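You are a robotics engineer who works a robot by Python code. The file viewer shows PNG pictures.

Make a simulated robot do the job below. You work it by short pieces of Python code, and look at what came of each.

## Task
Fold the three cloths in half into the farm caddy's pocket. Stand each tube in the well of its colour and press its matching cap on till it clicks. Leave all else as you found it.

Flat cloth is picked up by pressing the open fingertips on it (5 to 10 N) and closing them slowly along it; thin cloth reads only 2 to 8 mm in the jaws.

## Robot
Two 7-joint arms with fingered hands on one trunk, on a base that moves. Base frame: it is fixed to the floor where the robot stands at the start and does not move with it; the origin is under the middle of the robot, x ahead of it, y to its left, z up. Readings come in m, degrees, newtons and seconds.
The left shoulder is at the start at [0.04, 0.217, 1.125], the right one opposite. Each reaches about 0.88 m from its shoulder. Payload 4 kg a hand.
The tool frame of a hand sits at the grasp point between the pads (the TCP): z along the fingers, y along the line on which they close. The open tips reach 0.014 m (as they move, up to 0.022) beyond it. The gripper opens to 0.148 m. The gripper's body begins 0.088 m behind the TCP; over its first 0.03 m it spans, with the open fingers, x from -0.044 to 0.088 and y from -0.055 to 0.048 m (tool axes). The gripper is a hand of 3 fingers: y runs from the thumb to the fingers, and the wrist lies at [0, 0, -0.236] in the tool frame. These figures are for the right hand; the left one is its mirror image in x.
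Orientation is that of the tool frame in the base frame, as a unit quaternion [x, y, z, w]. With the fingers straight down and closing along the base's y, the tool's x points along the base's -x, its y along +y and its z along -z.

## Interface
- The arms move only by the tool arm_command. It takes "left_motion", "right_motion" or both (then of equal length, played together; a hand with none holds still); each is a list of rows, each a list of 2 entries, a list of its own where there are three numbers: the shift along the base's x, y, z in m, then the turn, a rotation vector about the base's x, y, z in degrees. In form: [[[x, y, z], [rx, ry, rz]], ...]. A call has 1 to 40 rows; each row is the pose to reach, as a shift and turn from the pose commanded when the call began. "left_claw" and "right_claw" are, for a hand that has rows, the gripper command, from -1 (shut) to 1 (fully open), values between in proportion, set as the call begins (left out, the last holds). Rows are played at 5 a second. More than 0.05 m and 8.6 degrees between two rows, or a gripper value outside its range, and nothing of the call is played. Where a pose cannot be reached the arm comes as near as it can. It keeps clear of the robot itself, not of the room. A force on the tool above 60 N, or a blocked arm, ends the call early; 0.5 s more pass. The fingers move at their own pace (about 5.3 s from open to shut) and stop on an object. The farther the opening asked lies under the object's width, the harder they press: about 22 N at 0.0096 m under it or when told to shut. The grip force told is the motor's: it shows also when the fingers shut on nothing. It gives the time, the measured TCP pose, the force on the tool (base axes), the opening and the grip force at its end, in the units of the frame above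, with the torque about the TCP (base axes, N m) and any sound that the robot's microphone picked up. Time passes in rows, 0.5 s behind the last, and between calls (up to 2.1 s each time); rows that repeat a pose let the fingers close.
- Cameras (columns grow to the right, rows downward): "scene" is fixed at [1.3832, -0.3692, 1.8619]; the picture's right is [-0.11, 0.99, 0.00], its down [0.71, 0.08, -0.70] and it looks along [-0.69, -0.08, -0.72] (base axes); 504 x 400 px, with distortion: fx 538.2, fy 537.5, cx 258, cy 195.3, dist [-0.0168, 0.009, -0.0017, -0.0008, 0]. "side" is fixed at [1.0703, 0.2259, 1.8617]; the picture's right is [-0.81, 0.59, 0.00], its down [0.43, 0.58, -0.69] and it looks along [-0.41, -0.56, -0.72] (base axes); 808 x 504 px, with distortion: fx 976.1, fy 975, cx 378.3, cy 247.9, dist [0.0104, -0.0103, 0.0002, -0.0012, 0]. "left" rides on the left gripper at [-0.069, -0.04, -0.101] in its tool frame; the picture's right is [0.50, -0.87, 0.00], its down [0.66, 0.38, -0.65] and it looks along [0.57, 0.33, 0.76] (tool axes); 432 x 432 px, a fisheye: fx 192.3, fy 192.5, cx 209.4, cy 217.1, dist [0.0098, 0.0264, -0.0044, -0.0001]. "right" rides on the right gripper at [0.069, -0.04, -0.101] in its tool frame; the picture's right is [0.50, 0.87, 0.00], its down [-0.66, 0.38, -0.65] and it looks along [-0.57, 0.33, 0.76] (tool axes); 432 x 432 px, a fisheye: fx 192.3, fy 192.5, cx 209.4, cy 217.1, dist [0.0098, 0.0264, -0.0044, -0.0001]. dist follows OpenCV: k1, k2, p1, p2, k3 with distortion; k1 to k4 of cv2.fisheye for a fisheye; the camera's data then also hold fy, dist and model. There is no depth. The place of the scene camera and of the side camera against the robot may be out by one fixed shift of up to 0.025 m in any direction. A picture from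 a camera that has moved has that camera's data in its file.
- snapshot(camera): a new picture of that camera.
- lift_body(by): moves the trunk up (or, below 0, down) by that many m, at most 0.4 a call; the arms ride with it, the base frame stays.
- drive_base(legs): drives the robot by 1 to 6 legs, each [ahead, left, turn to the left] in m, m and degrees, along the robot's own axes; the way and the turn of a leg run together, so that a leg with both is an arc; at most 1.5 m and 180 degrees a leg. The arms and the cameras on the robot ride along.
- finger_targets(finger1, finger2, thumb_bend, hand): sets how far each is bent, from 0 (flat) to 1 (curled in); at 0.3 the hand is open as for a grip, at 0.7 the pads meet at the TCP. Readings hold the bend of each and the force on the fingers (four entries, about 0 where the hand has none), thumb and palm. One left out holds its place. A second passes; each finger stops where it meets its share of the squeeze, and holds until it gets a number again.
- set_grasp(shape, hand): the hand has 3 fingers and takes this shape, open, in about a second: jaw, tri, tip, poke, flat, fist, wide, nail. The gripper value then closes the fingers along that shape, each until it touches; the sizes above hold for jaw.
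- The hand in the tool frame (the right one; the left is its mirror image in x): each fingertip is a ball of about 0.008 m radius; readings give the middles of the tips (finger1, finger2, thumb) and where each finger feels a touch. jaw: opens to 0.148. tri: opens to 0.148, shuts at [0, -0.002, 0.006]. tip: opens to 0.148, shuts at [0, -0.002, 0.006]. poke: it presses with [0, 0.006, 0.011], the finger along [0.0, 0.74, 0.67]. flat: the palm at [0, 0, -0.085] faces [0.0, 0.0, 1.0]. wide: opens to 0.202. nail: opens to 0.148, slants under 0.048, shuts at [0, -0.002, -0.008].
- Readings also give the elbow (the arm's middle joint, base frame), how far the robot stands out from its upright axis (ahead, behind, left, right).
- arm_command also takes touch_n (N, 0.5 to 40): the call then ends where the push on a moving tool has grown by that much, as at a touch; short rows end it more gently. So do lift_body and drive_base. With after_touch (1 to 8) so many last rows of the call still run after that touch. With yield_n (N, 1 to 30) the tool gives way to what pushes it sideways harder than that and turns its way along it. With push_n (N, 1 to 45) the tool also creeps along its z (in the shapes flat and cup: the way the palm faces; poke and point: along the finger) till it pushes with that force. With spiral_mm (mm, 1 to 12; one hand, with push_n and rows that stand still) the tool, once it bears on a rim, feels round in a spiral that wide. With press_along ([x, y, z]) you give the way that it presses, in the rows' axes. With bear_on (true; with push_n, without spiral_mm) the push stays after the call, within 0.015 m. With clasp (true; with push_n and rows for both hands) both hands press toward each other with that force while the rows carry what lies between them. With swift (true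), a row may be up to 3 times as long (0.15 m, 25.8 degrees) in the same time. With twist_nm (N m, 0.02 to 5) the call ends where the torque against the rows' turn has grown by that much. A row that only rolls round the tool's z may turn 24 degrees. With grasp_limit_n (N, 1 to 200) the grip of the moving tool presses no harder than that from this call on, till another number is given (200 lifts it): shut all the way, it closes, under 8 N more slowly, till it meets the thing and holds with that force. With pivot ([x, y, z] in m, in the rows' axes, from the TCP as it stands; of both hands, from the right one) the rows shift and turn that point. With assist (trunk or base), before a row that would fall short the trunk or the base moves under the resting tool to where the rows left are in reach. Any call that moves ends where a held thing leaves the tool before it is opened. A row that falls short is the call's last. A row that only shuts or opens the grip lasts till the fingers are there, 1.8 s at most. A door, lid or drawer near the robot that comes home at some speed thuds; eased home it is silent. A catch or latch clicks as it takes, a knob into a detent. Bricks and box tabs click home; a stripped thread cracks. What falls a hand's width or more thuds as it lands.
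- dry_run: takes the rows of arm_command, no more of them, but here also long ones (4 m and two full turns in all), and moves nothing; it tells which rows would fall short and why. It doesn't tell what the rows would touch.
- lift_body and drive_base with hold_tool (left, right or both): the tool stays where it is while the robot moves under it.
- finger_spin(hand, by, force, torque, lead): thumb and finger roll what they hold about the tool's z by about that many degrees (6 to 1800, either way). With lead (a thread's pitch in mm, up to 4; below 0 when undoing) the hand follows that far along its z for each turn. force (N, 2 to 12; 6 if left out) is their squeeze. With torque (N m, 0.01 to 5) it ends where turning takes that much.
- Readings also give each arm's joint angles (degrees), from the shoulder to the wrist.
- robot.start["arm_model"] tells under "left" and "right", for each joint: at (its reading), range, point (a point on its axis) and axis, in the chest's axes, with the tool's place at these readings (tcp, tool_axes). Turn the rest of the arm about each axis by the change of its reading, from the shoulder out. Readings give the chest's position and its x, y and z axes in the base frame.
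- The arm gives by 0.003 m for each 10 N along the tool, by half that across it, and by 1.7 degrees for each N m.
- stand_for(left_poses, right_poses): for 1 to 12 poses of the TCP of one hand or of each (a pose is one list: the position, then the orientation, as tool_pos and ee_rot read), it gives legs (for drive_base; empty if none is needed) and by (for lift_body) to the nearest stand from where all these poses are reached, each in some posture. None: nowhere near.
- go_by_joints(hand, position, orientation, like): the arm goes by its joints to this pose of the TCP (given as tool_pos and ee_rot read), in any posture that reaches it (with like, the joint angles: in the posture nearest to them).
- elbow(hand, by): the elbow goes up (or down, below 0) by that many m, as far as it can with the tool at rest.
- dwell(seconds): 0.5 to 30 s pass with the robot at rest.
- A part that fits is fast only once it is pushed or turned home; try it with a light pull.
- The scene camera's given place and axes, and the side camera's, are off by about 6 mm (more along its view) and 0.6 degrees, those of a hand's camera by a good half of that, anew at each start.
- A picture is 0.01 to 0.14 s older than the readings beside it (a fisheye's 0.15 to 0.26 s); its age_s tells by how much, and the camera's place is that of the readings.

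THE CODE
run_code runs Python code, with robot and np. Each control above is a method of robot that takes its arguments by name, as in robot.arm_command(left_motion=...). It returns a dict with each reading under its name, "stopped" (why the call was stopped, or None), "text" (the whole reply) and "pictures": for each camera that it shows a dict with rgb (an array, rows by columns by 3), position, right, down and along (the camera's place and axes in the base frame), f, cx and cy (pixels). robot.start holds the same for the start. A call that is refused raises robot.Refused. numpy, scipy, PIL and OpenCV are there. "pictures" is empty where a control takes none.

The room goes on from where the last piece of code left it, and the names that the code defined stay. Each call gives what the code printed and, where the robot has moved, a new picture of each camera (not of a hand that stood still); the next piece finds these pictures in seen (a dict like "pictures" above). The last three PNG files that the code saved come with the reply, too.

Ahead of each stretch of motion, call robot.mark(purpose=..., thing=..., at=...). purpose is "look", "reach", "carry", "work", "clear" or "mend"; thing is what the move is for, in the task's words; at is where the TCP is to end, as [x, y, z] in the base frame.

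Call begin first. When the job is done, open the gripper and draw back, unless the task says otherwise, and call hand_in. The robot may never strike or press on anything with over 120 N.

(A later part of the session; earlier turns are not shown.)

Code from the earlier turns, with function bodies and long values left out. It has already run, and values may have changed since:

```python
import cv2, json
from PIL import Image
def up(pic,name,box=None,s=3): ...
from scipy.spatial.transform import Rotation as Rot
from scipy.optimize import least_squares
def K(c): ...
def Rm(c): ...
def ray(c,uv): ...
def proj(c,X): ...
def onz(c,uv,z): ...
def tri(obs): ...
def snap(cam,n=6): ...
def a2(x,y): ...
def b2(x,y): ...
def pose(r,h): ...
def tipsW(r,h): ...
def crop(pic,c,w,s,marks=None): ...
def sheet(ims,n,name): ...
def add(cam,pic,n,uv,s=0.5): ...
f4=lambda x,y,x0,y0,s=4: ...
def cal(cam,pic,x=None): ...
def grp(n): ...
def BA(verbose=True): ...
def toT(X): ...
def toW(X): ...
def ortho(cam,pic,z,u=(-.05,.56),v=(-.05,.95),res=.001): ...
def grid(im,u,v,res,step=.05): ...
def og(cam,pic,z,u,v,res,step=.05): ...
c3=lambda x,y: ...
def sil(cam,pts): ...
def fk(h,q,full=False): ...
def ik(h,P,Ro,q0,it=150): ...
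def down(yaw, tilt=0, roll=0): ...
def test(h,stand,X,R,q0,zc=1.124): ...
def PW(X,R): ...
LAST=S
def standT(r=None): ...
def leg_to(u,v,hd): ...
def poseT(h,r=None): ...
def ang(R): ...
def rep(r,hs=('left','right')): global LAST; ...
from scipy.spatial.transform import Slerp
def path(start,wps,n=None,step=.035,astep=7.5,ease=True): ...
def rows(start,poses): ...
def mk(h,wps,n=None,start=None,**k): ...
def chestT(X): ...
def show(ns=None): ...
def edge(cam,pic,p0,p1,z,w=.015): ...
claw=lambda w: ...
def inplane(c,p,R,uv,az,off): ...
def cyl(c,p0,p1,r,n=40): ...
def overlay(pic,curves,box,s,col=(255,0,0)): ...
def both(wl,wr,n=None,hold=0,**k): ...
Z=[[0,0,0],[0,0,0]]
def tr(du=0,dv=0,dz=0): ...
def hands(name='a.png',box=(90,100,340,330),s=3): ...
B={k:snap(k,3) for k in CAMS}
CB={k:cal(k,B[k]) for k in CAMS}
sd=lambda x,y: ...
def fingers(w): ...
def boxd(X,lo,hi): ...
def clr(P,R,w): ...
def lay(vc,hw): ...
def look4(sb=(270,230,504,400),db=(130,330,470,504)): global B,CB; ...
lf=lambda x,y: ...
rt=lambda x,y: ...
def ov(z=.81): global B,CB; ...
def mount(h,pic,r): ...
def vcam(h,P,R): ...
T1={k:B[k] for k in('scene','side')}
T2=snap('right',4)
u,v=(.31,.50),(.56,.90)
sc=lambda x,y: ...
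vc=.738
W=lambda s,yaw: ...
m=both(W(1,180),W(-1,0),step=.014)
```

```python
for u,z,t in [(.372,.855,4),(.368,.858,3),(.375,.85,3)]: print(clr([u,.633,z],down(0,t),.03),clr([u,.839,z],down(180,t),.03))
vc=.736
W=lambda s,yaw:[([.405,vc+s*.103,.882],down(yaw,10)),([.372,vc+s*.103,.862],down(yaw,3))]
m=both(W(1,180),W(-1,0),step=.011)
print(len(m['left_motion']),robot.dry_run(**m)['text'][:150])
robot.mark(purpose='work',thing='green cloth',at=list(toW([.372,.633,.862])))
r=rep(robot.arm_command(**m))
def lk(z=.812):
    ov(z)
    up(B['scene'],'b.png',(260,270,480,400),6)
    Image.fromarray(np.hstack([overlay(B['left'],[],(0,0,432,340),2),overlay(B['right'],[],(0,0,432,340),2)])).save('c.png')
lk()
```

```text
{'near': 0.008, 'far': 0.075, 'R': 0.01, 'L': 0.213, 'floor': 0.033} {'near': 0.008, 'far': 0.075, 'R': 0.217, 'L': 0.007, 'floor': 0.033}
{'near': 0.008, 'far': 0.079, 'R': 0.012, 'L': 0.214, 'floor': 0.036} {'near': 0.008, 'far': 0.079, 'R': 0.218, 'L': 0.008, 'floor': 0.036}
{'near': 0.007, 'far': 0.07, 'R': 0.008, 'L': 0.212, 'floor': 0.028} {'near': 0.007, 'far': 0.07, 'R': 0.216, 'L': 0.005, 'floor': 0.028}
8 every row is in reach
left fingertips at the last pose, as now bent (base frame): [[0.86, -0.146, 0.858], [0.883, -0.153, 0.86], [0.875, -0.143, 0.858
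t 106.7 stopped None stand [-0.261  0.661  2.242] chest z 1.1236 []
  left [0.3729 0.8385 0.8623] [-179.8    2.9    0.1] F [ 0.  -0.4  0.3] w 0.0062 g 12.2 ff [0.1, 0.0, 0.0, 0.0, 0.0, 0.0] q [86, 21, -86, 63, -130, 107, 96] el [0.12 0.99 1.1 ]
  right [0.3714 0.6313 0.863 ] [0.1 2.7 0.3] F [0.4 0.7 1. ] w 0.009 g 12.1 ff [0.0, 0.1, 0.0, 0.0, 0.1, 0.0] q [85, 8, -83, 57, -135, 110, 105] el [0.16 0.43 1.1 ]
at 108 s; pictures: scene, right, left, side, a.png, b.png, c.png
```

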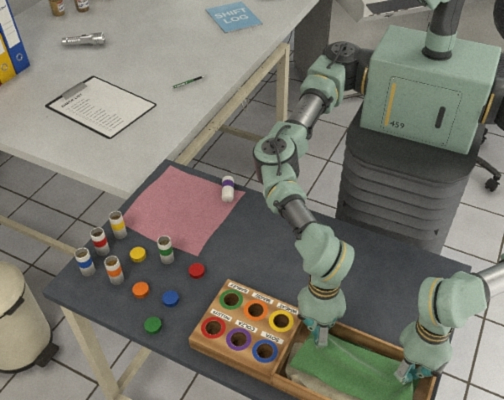

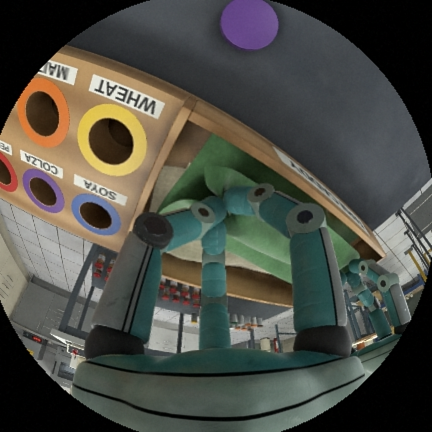

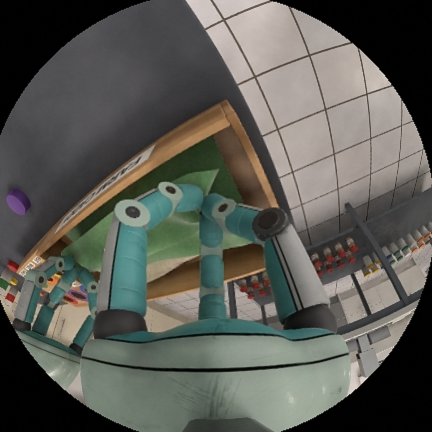

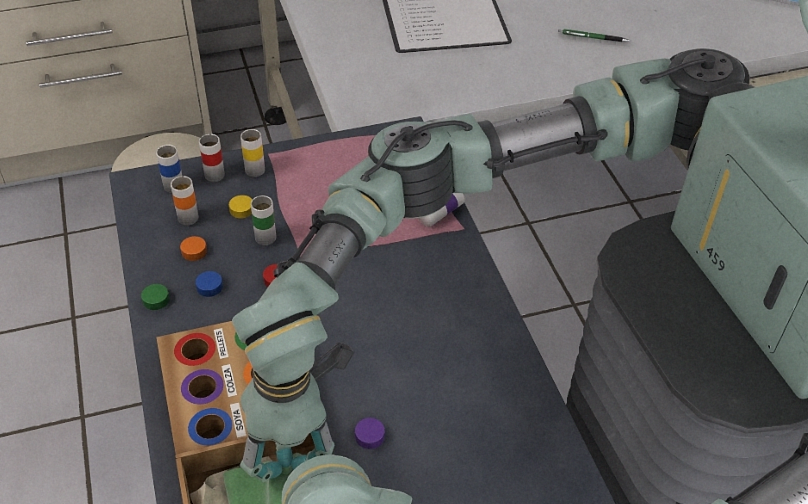

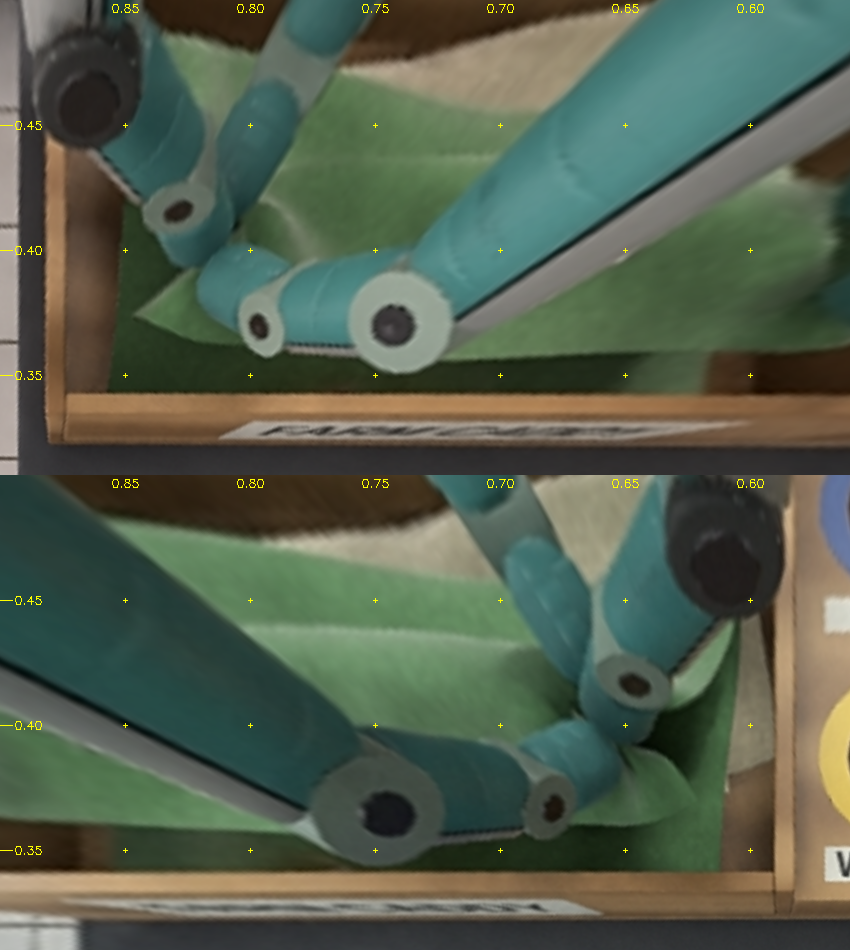

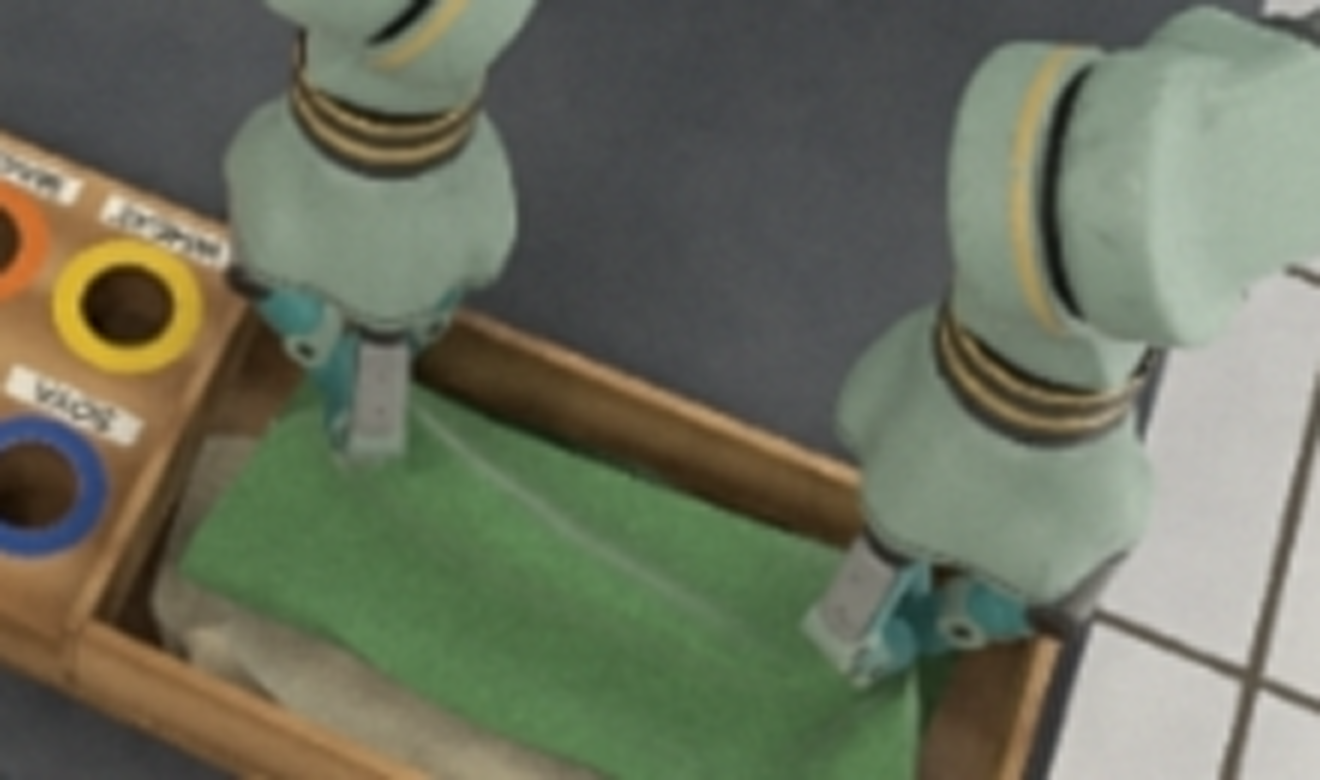

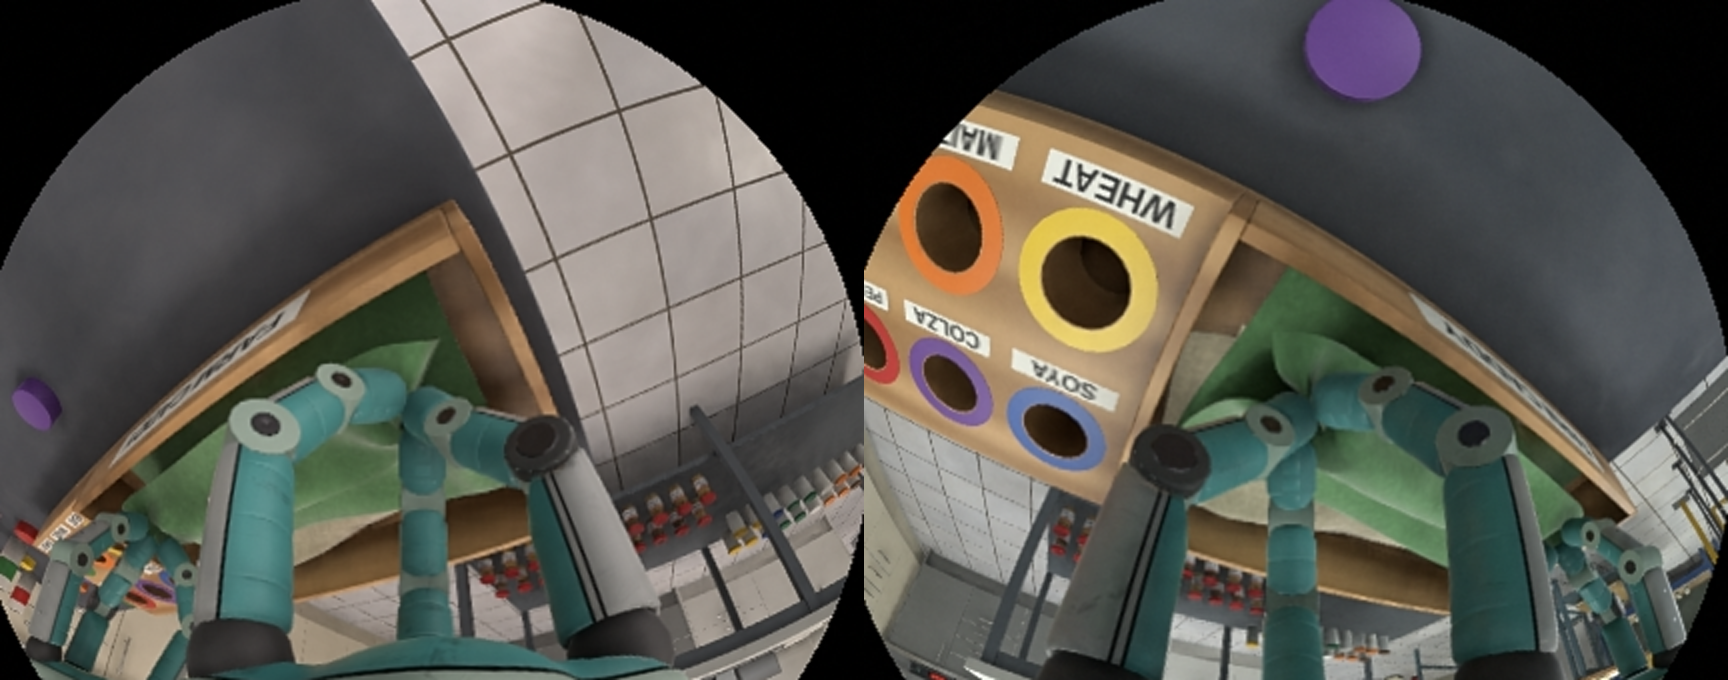

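```python
robot.mark(purpose='clear',thing='green cloth',at=list(toW([.33,.60,.94])))
m=both([([.374,.838,.854],down(180,3))],[([.373,.633,.854],down(0,3))],n=3,hold=3)
r=rep(robot.arm_command(**m,left_claw=claw(.03),right_claw=claw(.03)))
m=both([([.374,.838,.89],down(180,4)),([.35,.82,.95],down(180,6))],[([.373,.633,.89],down(0,4)),([.33,.59,.95],down(0,6))],step=.025)
r=rep(robot.arm_command(**m))
lk(.815)
```

```text
t 109.0 stopped None stand [-0.261  0.661  2.242] chest z 1.1236 []
  left [0.3739 0.8385 0.8539] [-179.8    3.     0.1] F [-0.3  0.1  0.2] w 0.03 g 0.0 ff [0.0, 0.0, 0.0, 0.0, 0.0, 0.0] q [85, 21, -86, 62, -131, 106, 96] el [0.12 0.99 1.1 ]
  right [0.3733 0.6337 0.8535] [ 0.1  2.8 -0.2] F [0.1 0.3 0.3] w 0.0293 g 0.1 ff [0.0, 0.0, 0.1, 0.0, 0.0, 0.0] q [84, 7, -84, 56, -135, 109, 105] el [0.16 0.44 1.09]
t 110.8 stopped None stand [-0.261  0.661  2.242] chest z 1.1234 []
  left [0.3496 0.8194 0.9499] [179.9   5.7  -0.1] F [ 0.5  0.1 -0.2] w 0.03 g 0.1 ff [0.0, 0.1, 0.0, 0.1, 0.0, 0.1] q [94, 24, -86, 74, -130, 114, 101] el [0.11 1.01 1.15]
  right [0.3293 0.589  0.9499] [-0.4  6.2  0. ] F [0.5 1.7 0.7] w 0.0293 g 0.1 ff [0.0, 0.0, 0.1, 0.1, 0.0, 0.0] q [92, 20, -81, 81, -136, 119, 112] el [0.15 0.36 1.14]
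at 111 s; pictures: scene, right, left, side, a.png, b.png, c.png
```

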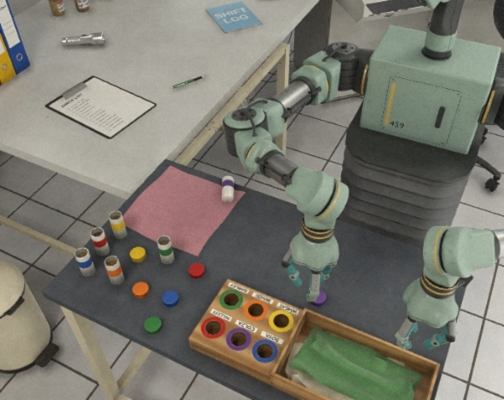

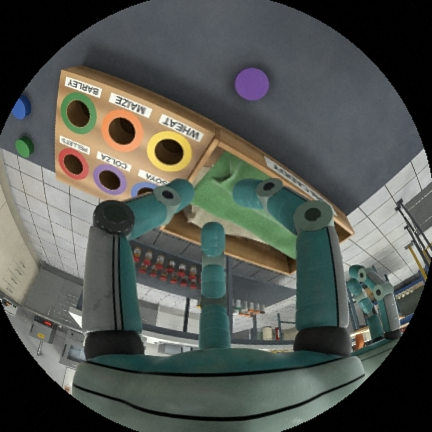

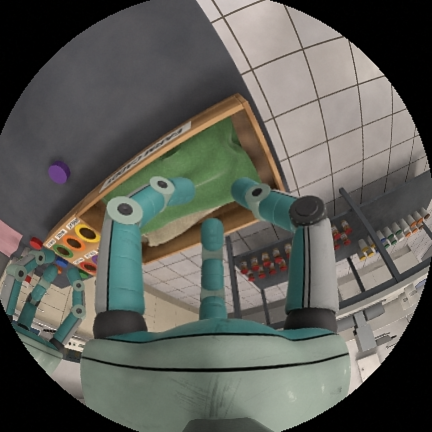

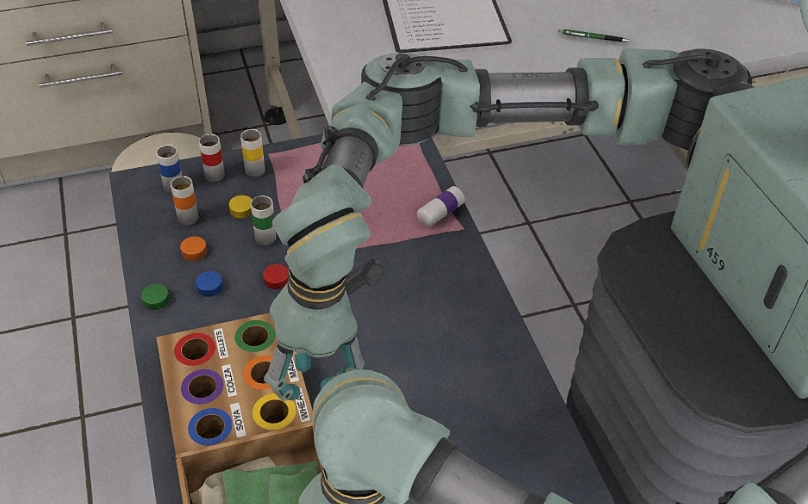

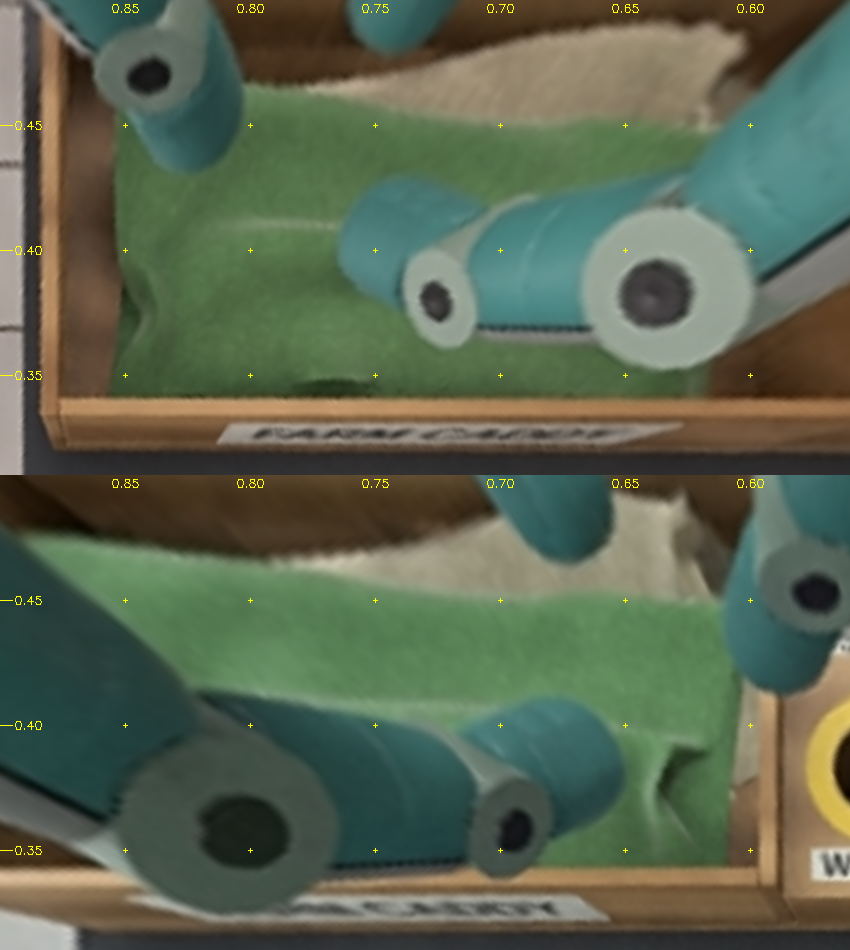

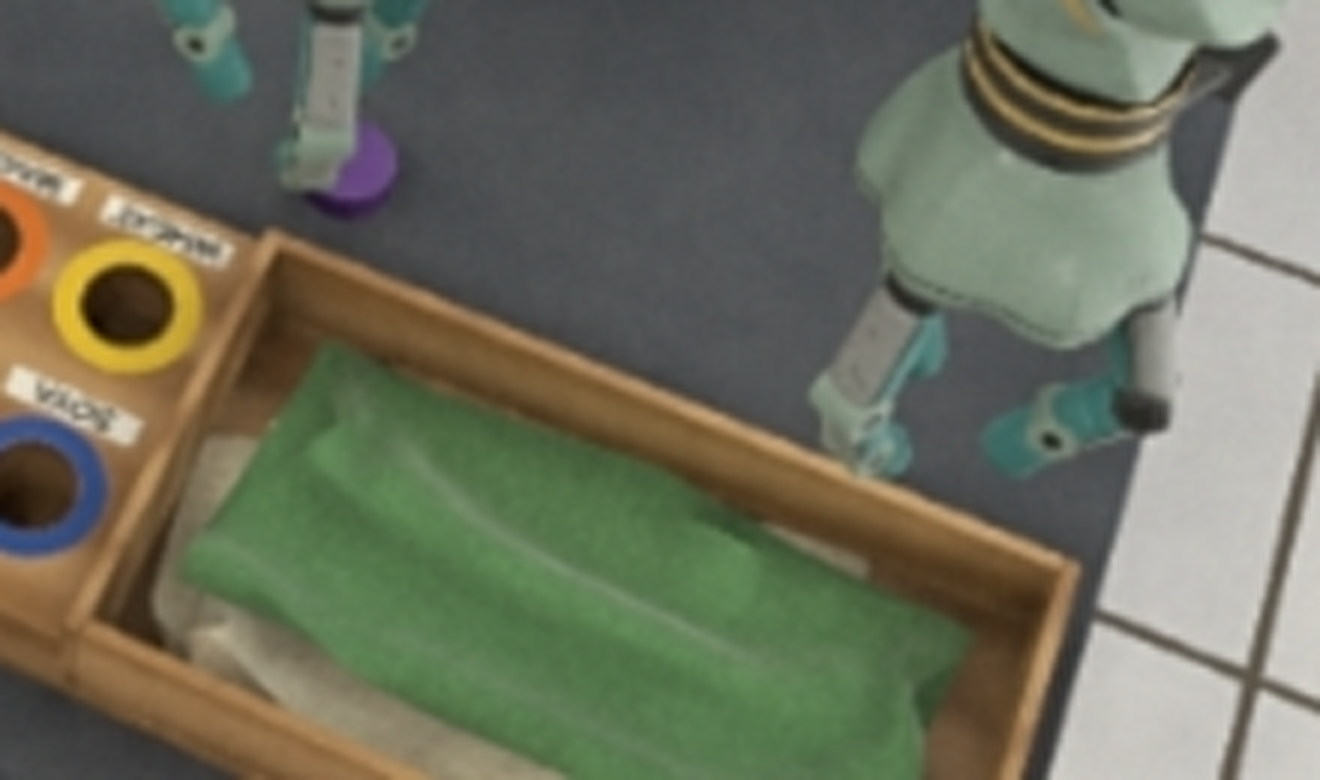

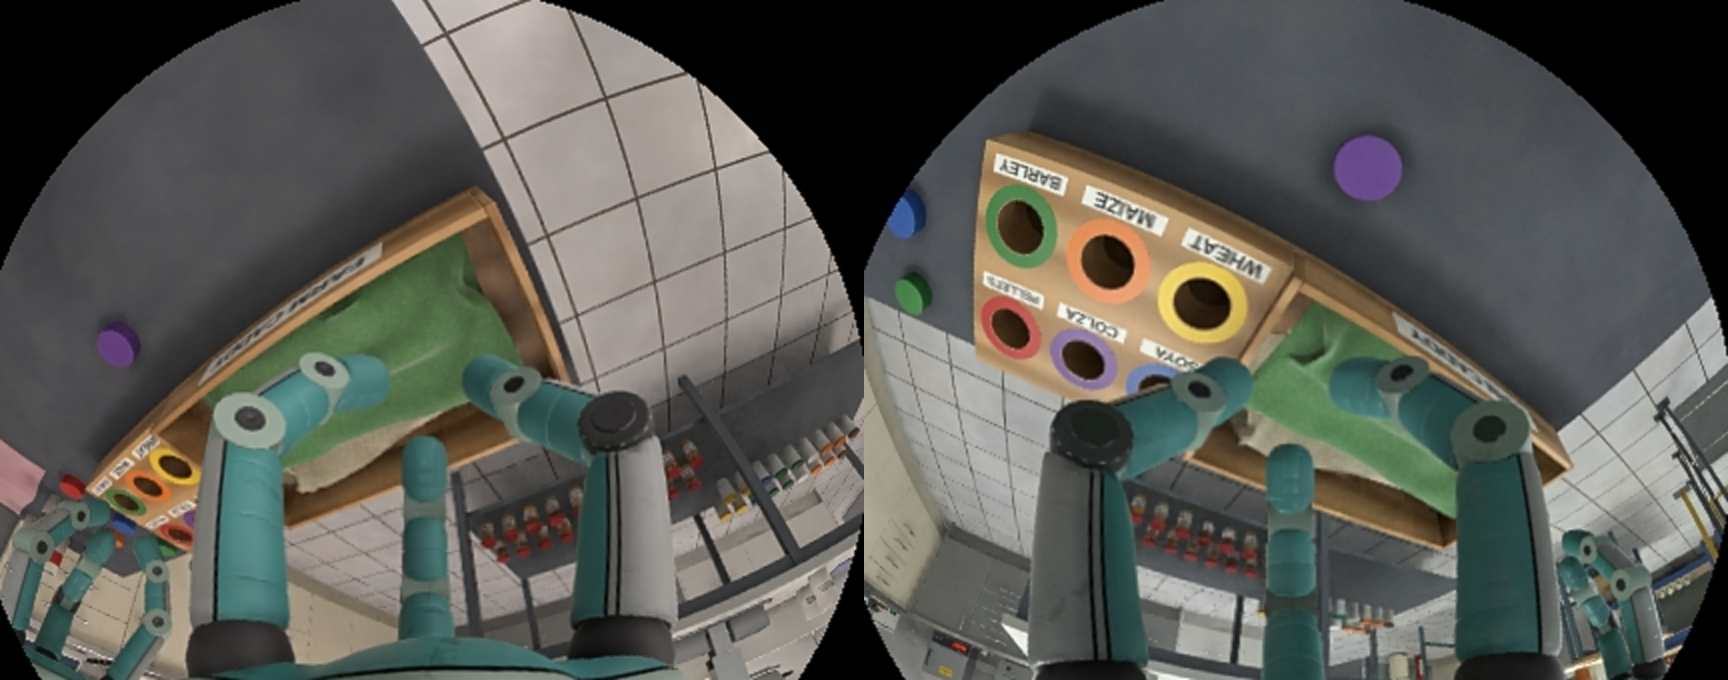

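```python
def edgefit(model,x0,views,it=4,w=(4,3,2,1.5),verbose=True):
    """model(x,c)->(points Nx2, normals Nx2) of visible outline; refine x on image edges"""
    x=np.array(x0,float)
    for k in range(it):
        tg=[]
        for c,pic,wt in views:
            p,n=model(x,c); t=np.arange(-w[k]*wt,w[k]*wt+.01,.1)
            G=(p[:,None,:]+t[None,:,None]*n[:,None,:]).astype(np.float32)
            im=cv2.GaussianBlur(pic['rgb'].astype(np.float32),(0,0),.5)
            g=cv2.remap(im,G[...,0],G[...,1],cv2.INTER_CUBIC); d=np.linalg.norm(g[:,6:]-g[:,:-6],axis=2); i=d.argmax(1)
            ok=(d.max(1)>8)&(i>0)&(i<d.shape[1]-1); tg.append((p+t[i+3][:,None]*n,n,ok))
        def f(x): return np.concatenate([(((model(x,c)[0]-q)*n).sum(1))[ok] for (c,_,_),(q,n,ok) in zip(views,tg)])
        s=least_squares(f,x,loss='cauchy',f_scale=.3,x_scale=.001); x=s.x
    if verbose: print('fit n',len(s.fun),'med',np.median(np.abs(s.fun)).round(2))
    return x
def cyl_outline(c,p0,p1,r):
    a=(p1-p0)/np.linalg.norm(p1-p0); w=c['position']-p0; w=w-(w@a)*a; D=np.linalg.norm(w); e=w/D; f=np.cross(a,e); al=np.arccos(r/D)
    P=[];Q=[]
    for sg in(1,-1):
        o=e*np.cos(al)+sg*f*np.sin(al)
        for s in np.linspace(.05,.95,16): P.append(p0+(p1-p0)*s+r*o); Q.append(P[-1]+.0002*a)
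    for pe,sg in((p0,-1),(p1,1)):
        far=((c['position']-pe)@a*sg>0)
        for t in np.linspace(-1.2,1.2,14)+(np.pi if far else 0):
            P.append(pe+r*(e*np.cos(t)+f*np.sin(t))); Q.append(pe+r*(e*np.cos(t+.01)+f*np.sin(t+.01)))
    p,q=proj(c,P),proj(c,Q); t=q-p; t/=np.linalg.norm(t,axis=1)[:,None]
    return p,np.c_[-t[:,1],t[:,0]]
def lying(x,c): return cyl_outline(c,toW(x[:3]),toW(x[3:6]),x[6])
T3=snap('side',4)
views=[(cal('side',T3),T3,1),(cal('right',T2),T2,2),(cal('scene',T1['scene']),T1['scene'],.6)]
x=edgefit(lying,[.0793,.2556,.818,.0126,.2196,.818,.016],views);print(x,np.linalg.norm(x[:3]-x[3:6]),np.degrees(np.arctan2(x[1]-x[4],x[0]-x[3])))
TX=x
Image.fromarray(np.hstack([overlay(T3,[[p,p] for p in lying(x,views[0][0])[0]],(405,165,485,245),8),overlay(T2,[[p,p] for p in lying(x,views[1][0])[0]],(0,45,160,205),4)])).save('a.png')
```

```text
fit n 159 med 0.31
[0.0765 0.2541 0.8186 0.0134 0.22   0.8182 0.0159] 0.07172286397908503 28.389830756839228
at 111 s; pictures: a.png
```

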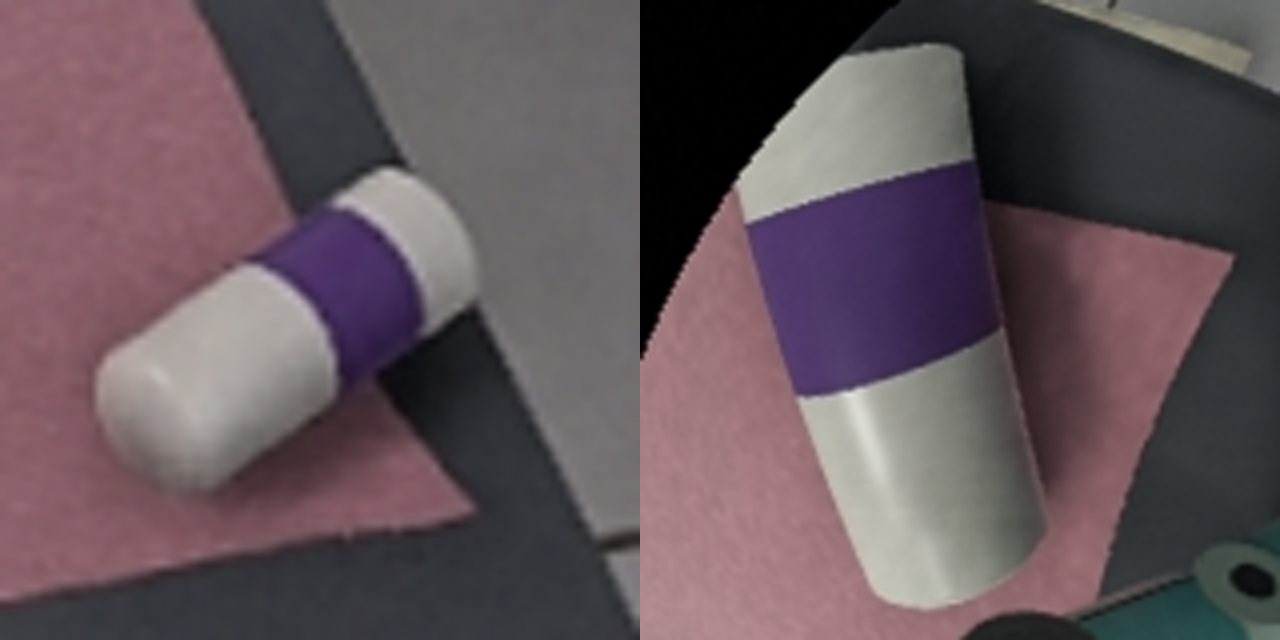

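```python
hd=np.radians(28.4); ea=np.array([np.cos(hd),np.sin(hd),0]); nz=np.array([0,0,1.]); phi=np.radians(47)
tz=np.cos(phi)*ea-np.sin(phi)*nz; ty=-np.sin(phi)*ea-np.cos(phi)*nz
RG=Rot.from_matrix(np.c_[np.cross(ty,tz),ty,tz])
mouth=np.array([.0134,.220,.8183])
axp=mouth+.021*ea           # where the axis crosses the plane of the tips
PG=axp-.008*ty-.006*tz
for w in(.054,.038):
    F=fingers(w);X=PG+RG.apply(F[:,:3]);print(w,'tips along,height',[(round((X[i]-mouth)@ea,4),round(X[i,2],4)) for i in(0,24,48)],'lowest',(X[:,2]-F[:,3]).min())
print(PG)
mid=Slerp([0,1],Rot.concatenate([poseT('right')[1],RG]))(.55)
mR=mk('right',[([.16,.33,.96],mid),(PG+[0,0,.06]-.01*ea,RG)],step=.03)
print(len(mR),robot.dry_run(right_motion=mR)['text'])
q=LAST['right_joint angles']
for P,R in path(poseT('right'),[([.16,.33,.96],mid),(PG+[0,0,.06]-.01*ea,RG),(PG,RG)],n=10):
    q,e=test('right',standT(),P,R,q);print(P.round(2),q.round(0),round(e,4),chestT(fk('right',q,True)[2][3]).round(2))
```

```text
0.054 tips along,height [(np.float64(0.0141), np.float64(0.8118)), (np.float64(0.0141), np.float64(0.8118)), (np.float64(0.0524), np.float64(0.8476))] lowest 0.8033210155794064
0.038 tips along,height [(np.float64(0.017), np.float64(0.8145)), (np.float64(0.017), np.float64(0.8145)), (np.float64(0.0466), np.float64(0.8422))] lowest 0.8060490090196564
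[0.0334 0.2308 0.8281]
20 right hand would fall short: row 14, 15 (row 14: joint 4 at its end (1 is at the shoulder); short by 0.025 m and 7.0 degrees; another posture of the arm reaches the last pose; with assist the robot looks for a place from which the rows are in reach)
right fingertips at the last pose, as now bent (base frame): [[0.337, -0.618, 0.876], [0.332, -0.578, 0.876], [0.359, -0.594, 0.899]]
[0.3  0.54 0.95] [  92.   30.  -83.   94. -136.  118.  106.] 0.0 [0.13 0.3  1.14]
[0.27 0.48 0.96] [  94.   41.  -84.  108. -137.  115.  100.] 0.0 [0.09 0.24 1.15]
[0.24 0.43 0.96] [  95.   53.  -85.  121. -138.  112.   90.] 0.0001 [0.05 0.18 1.15]
[0.2  0.37 0.96] [  96.   67.  -86.  132. -138.  105.   78.] 0.0001 [-0.02  0.13  1.14]
[0.16 0.33 0.96] [  95.   82.  -86.  140. -136.   94.   61.] 0.0003 [-0.11  0.09  1.13]
[0.11 0.29 0.95] [  94.  100.  -88.  141. -129.   78.   39.] 0.0261 [-0.23  0.08  1.12]
[0.06 0.25 0.93] [  91.  117.  -93.  141. -116.   61.   11.] 0.014 [-0.33  0.1   1.12]
[0.03 0.23 0.91] [  89.  125.  -99.  138. -102.   49.  -19.] 0.0003 [-0.38  0.12  1.12]
[0.02 0.23 0.88] [  90.  125. -106.  133.  -94.   44.  -40.] 0.0002 [-0.38  0.12  1.12]
[0.03 0.23 0.83] [  93.  121. -120.  130.  -99.   34.  -36.] 0.0003 [-0.36  0.11  1.1 ]
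at 111 s; pictures: scene, side
```

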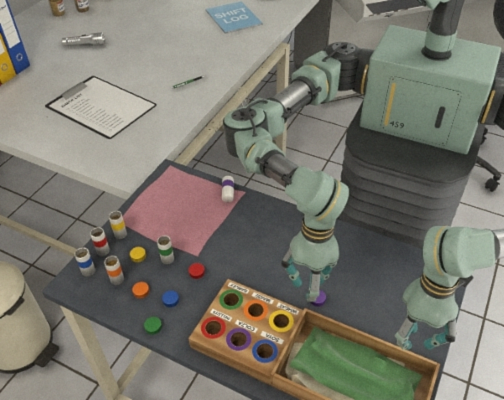

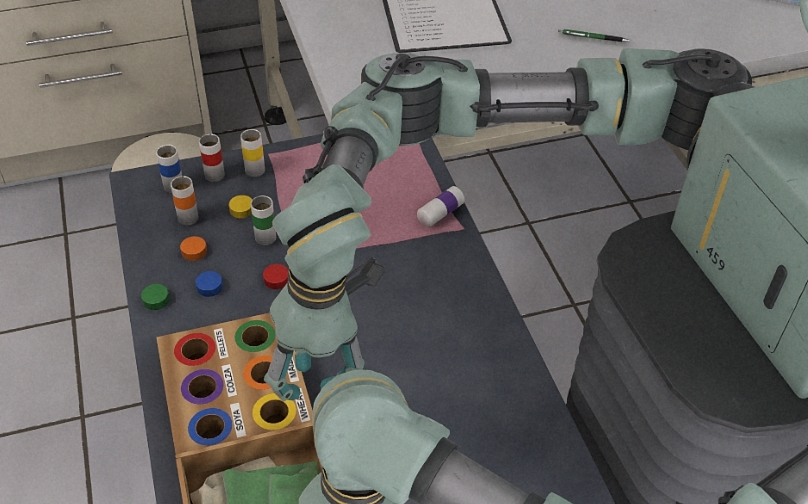

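```python
sl=Slerp([0,1],Rot.concatenate([poseT('right')[1],RG]))
wp=[([.19,.29,.96],sl(.45)),([.09,.225,.925],sl(.8)),(PG+[0,0,.045]-.004*ea,RG)]
mR=mk('right',wp,step=.032)
d=robot.dry_run(right_motion=mR)['text'];print(len(mR),d)
if d.startswith('every'):
    robot.mark(purpose='mend',thing='purple tube',at=list(toW(PG)))
    r=rep(robot.arm_command(right_motion=mR,right_claw=claw(.056)),['right'])
    T4=snap('right',3);T5=snap('side',3)
    def dots(pic,p,box,s):
        im=overlay(pic,[],box,s)
        for q in np.atleast_2d(p): cv2.circle(im,tuple((((q-box[:2]+.5)*s-.5)*16).round().astype(int).tolist()),24,(255,0,0),-1,cv2.LINE_AA,4)
        return im
    Image.fromarray(dots(T4,lying(TX,cal('right',T4))[0],(90,60,340,300),4)).save('a.png')
```

```text
22 every row is in reach
right fingertips at the last pose, as now bent (base frame): [[0.343, -0.617, 0.861], [0.337, -0.577, 0.861], [0.365, -0.593, 0.884]]
t 116.6 stopped None stand [-0.261  0.661  2.242] chest z 1.1241 []
  right [0.0303 0.229  0.8734] [118.5  36.9  19. ] F [2.  1.  0.8] w 0.0562 g 0.0 ff [0.1, 0.0, 0.0, 0.0, 0.0, 0.0] q [88, 125, -108, 135, -96, 40, -36] el [-0.38  0.12  1.12]
at 117 s; pictures: scene, right, side, a.png
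```

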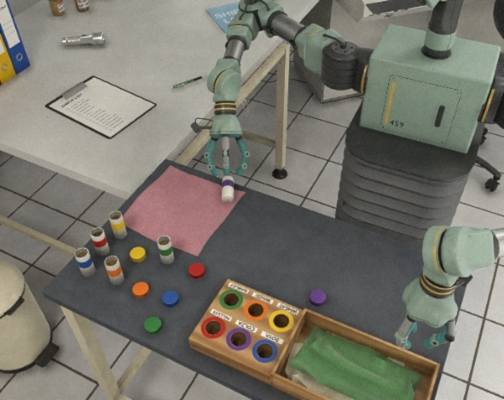

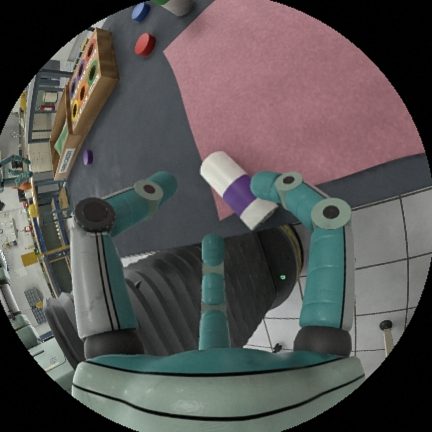

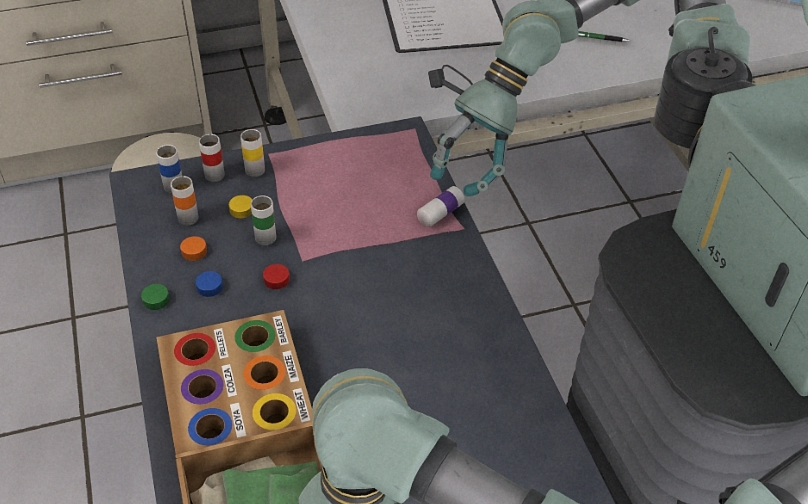

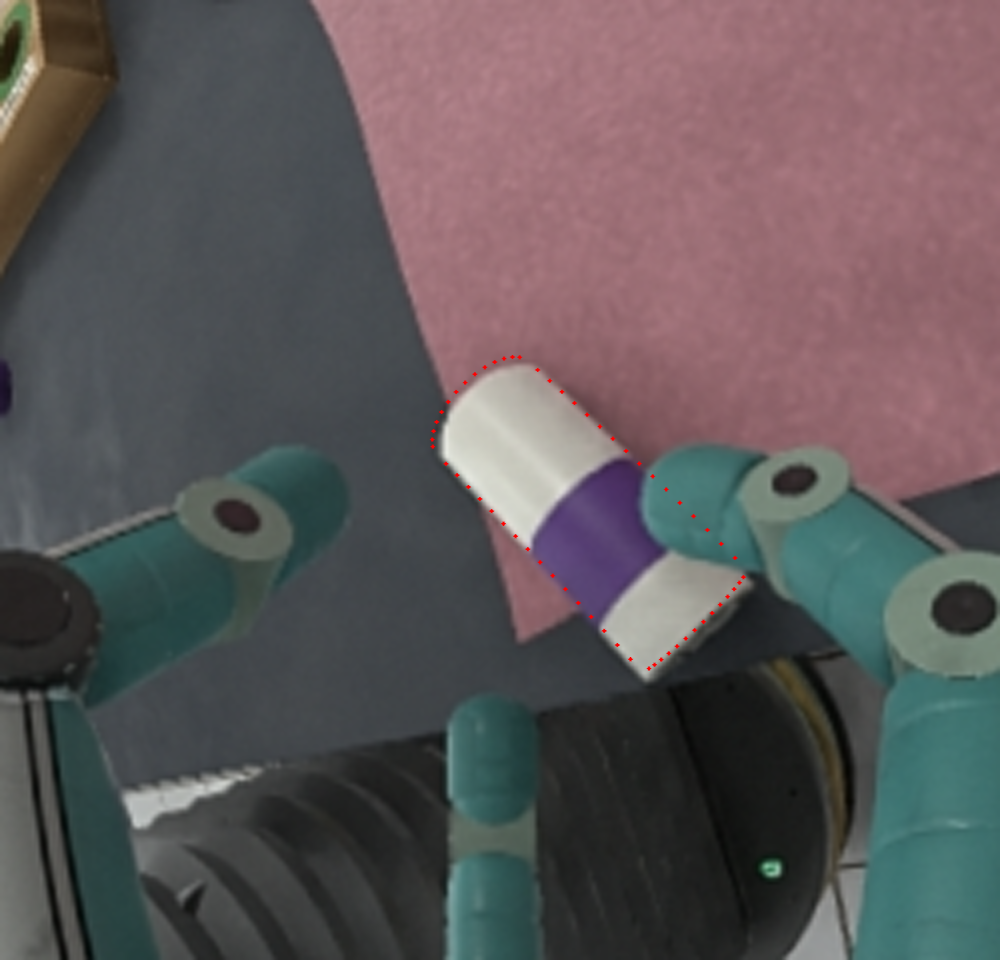

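```python
PG2=PG-.001*ea+[0,0,.0005]
r=rep(robot.arm_command(right_motion=mk('right',[(PG2,RG)],n=5)),['right'])
r=rep(robot.arm_command(right_motion=[Z]*4,right_claw=-1,grasp_limit_n=10),['right']);print(r['right_fingertips'])
def side_hand(db,hb=(90,60,340,300)):
    a,b=snap('side',3),snap('right',2)
    s=960/(db[3]-db[1])
    Image.fromarray(np.hstack([overlay(a,[],db,s)[:960],overlay(b,[],hb,4)[:960]])).save('a.png');return a,b
side_hand((390,120,520,260))
```

```text
t 118.0 stopped None stand [-0.261  0.661  2.242] chest z 1.1241 []
  right [0.0321 0.2306 0.8281] [118.5  36.9  19. ] F [1.4 1.4 0.5] w 0.0562 g 0.0 ff [0.0, 0.0, 0.0, 0.1, 0.0, 0.0] q [90, 121, -118, 132, -100, 32, -33] el [-0.37  0.11  1.11]
t 120.3 stopped None stand [-0.261  0.661  2.242] chest z 1.1241 []
  right [0.0326 0.2308 0.8285] [118.4  36.8  19. ] F [1.3 1.4 2. ] w 0.0308 g 9.9 ff [8.5, 8.7, 0.0, 0.0, 7.2, 0.1] q [89, 121, -118, 132, -100, 32, -32] el [-0.36  0.11  1.11]
[[0.0207, 0.0101, 0.0058], [-0.0218, 0.0112, 0.0063], [0.0006, -0.0206, 0.0046]]
at 120 s; pictures: scene, right, side, a.png
```

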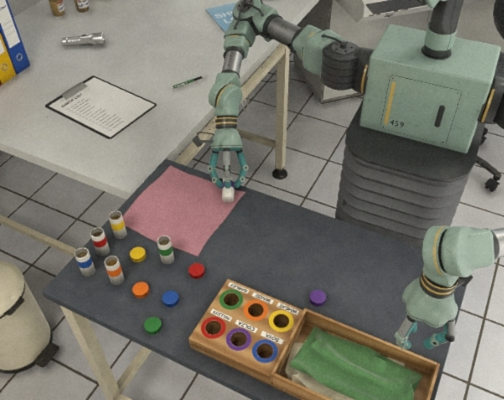

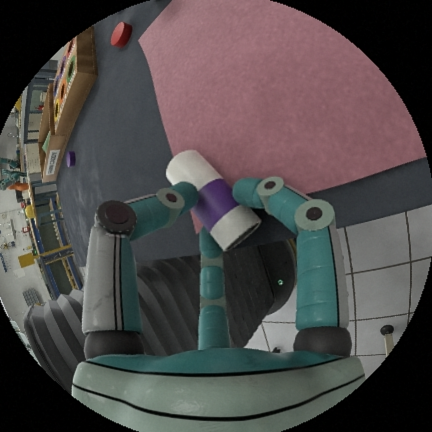

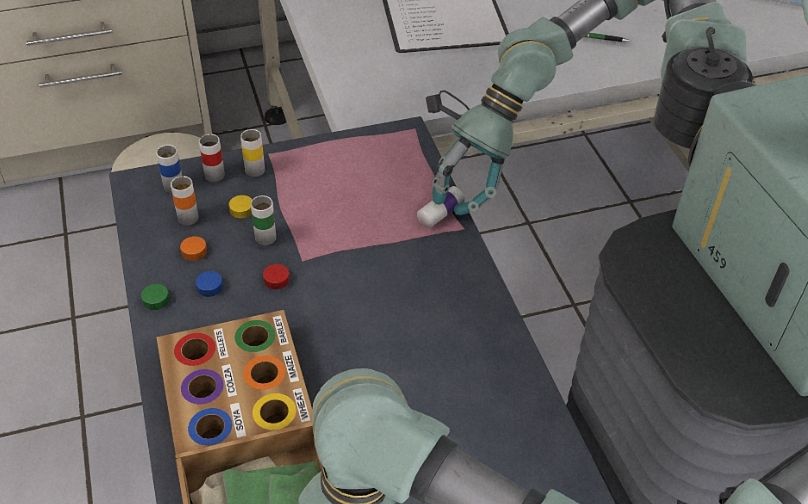

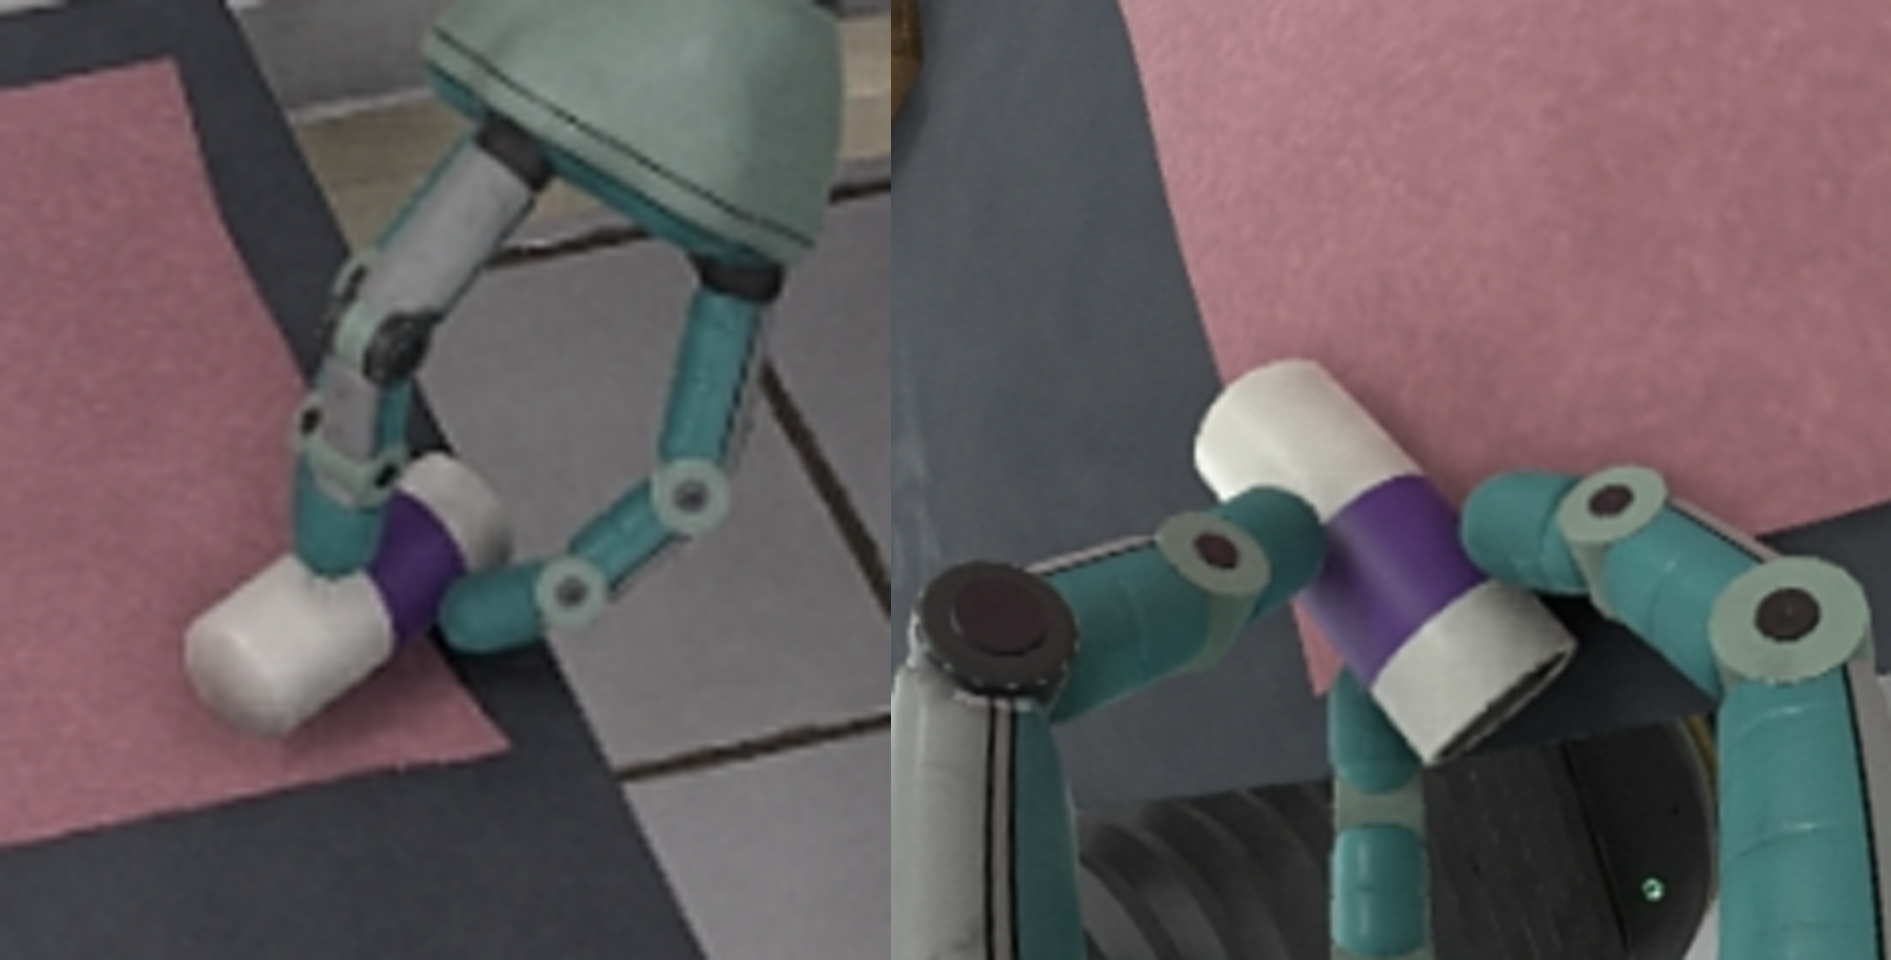

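```python
ex=RG.apply([1,0,0]); side_ax=np.cross(nz,ea)
def pitched(deg,yaw=0): return Rot.from_euler('z',yaw,degrees=True)*Rot.from_rotvec(side_ax*np.radians(deg))*RG
P0_=poseT('right')[0]
wp=[(P0_+[.005,.002,.02],pitched(6)),([.08,.25,.89],pitched(35,-10))]
mR=mk('right',wp,step=.016,astep=5)
d=robot.dry_run(right_motion=mR)['text'];print(len(mR),d)
robot.mark(purpose='mend',thing='purple tube',at=list(toW([.24,.46,.86])))
r=rep(robot.arm_command(right_motion=mR),['right']);print(r['right_fingertips'])
T5,T4=side_hand((350,90,520,260))
```

```text
9 every row is in reach
right fingertips at the last pose, as now bent (base frame): [[0.387, -0.615, 0.882], [0.389, -0.572, 0.882], [0.418, -0.595, 0.888]]
t 122.7 stopped None stand [-0.261  0.661  2.242] chest z 1.1241 []
  right [0.0797 0.25   0.8899] [108.3   7.5   2.4] F [-0.2  0.7 -0.3] w 0.0304 g 10.0 ff [10.7, 10.7, 0.0, 0.1, 1.5, 0.0] q [80, 92, -80, 132, -124, 99, -6] el [-0.18  0.08  1.13]
[[0.0207, 0.0101, 0.0058], [-0.0214, 0.0128, 0.0054], [0.0002, -0.0179, 0.0041]]
at 123 s; pictures: scene, right, side, a.png
```

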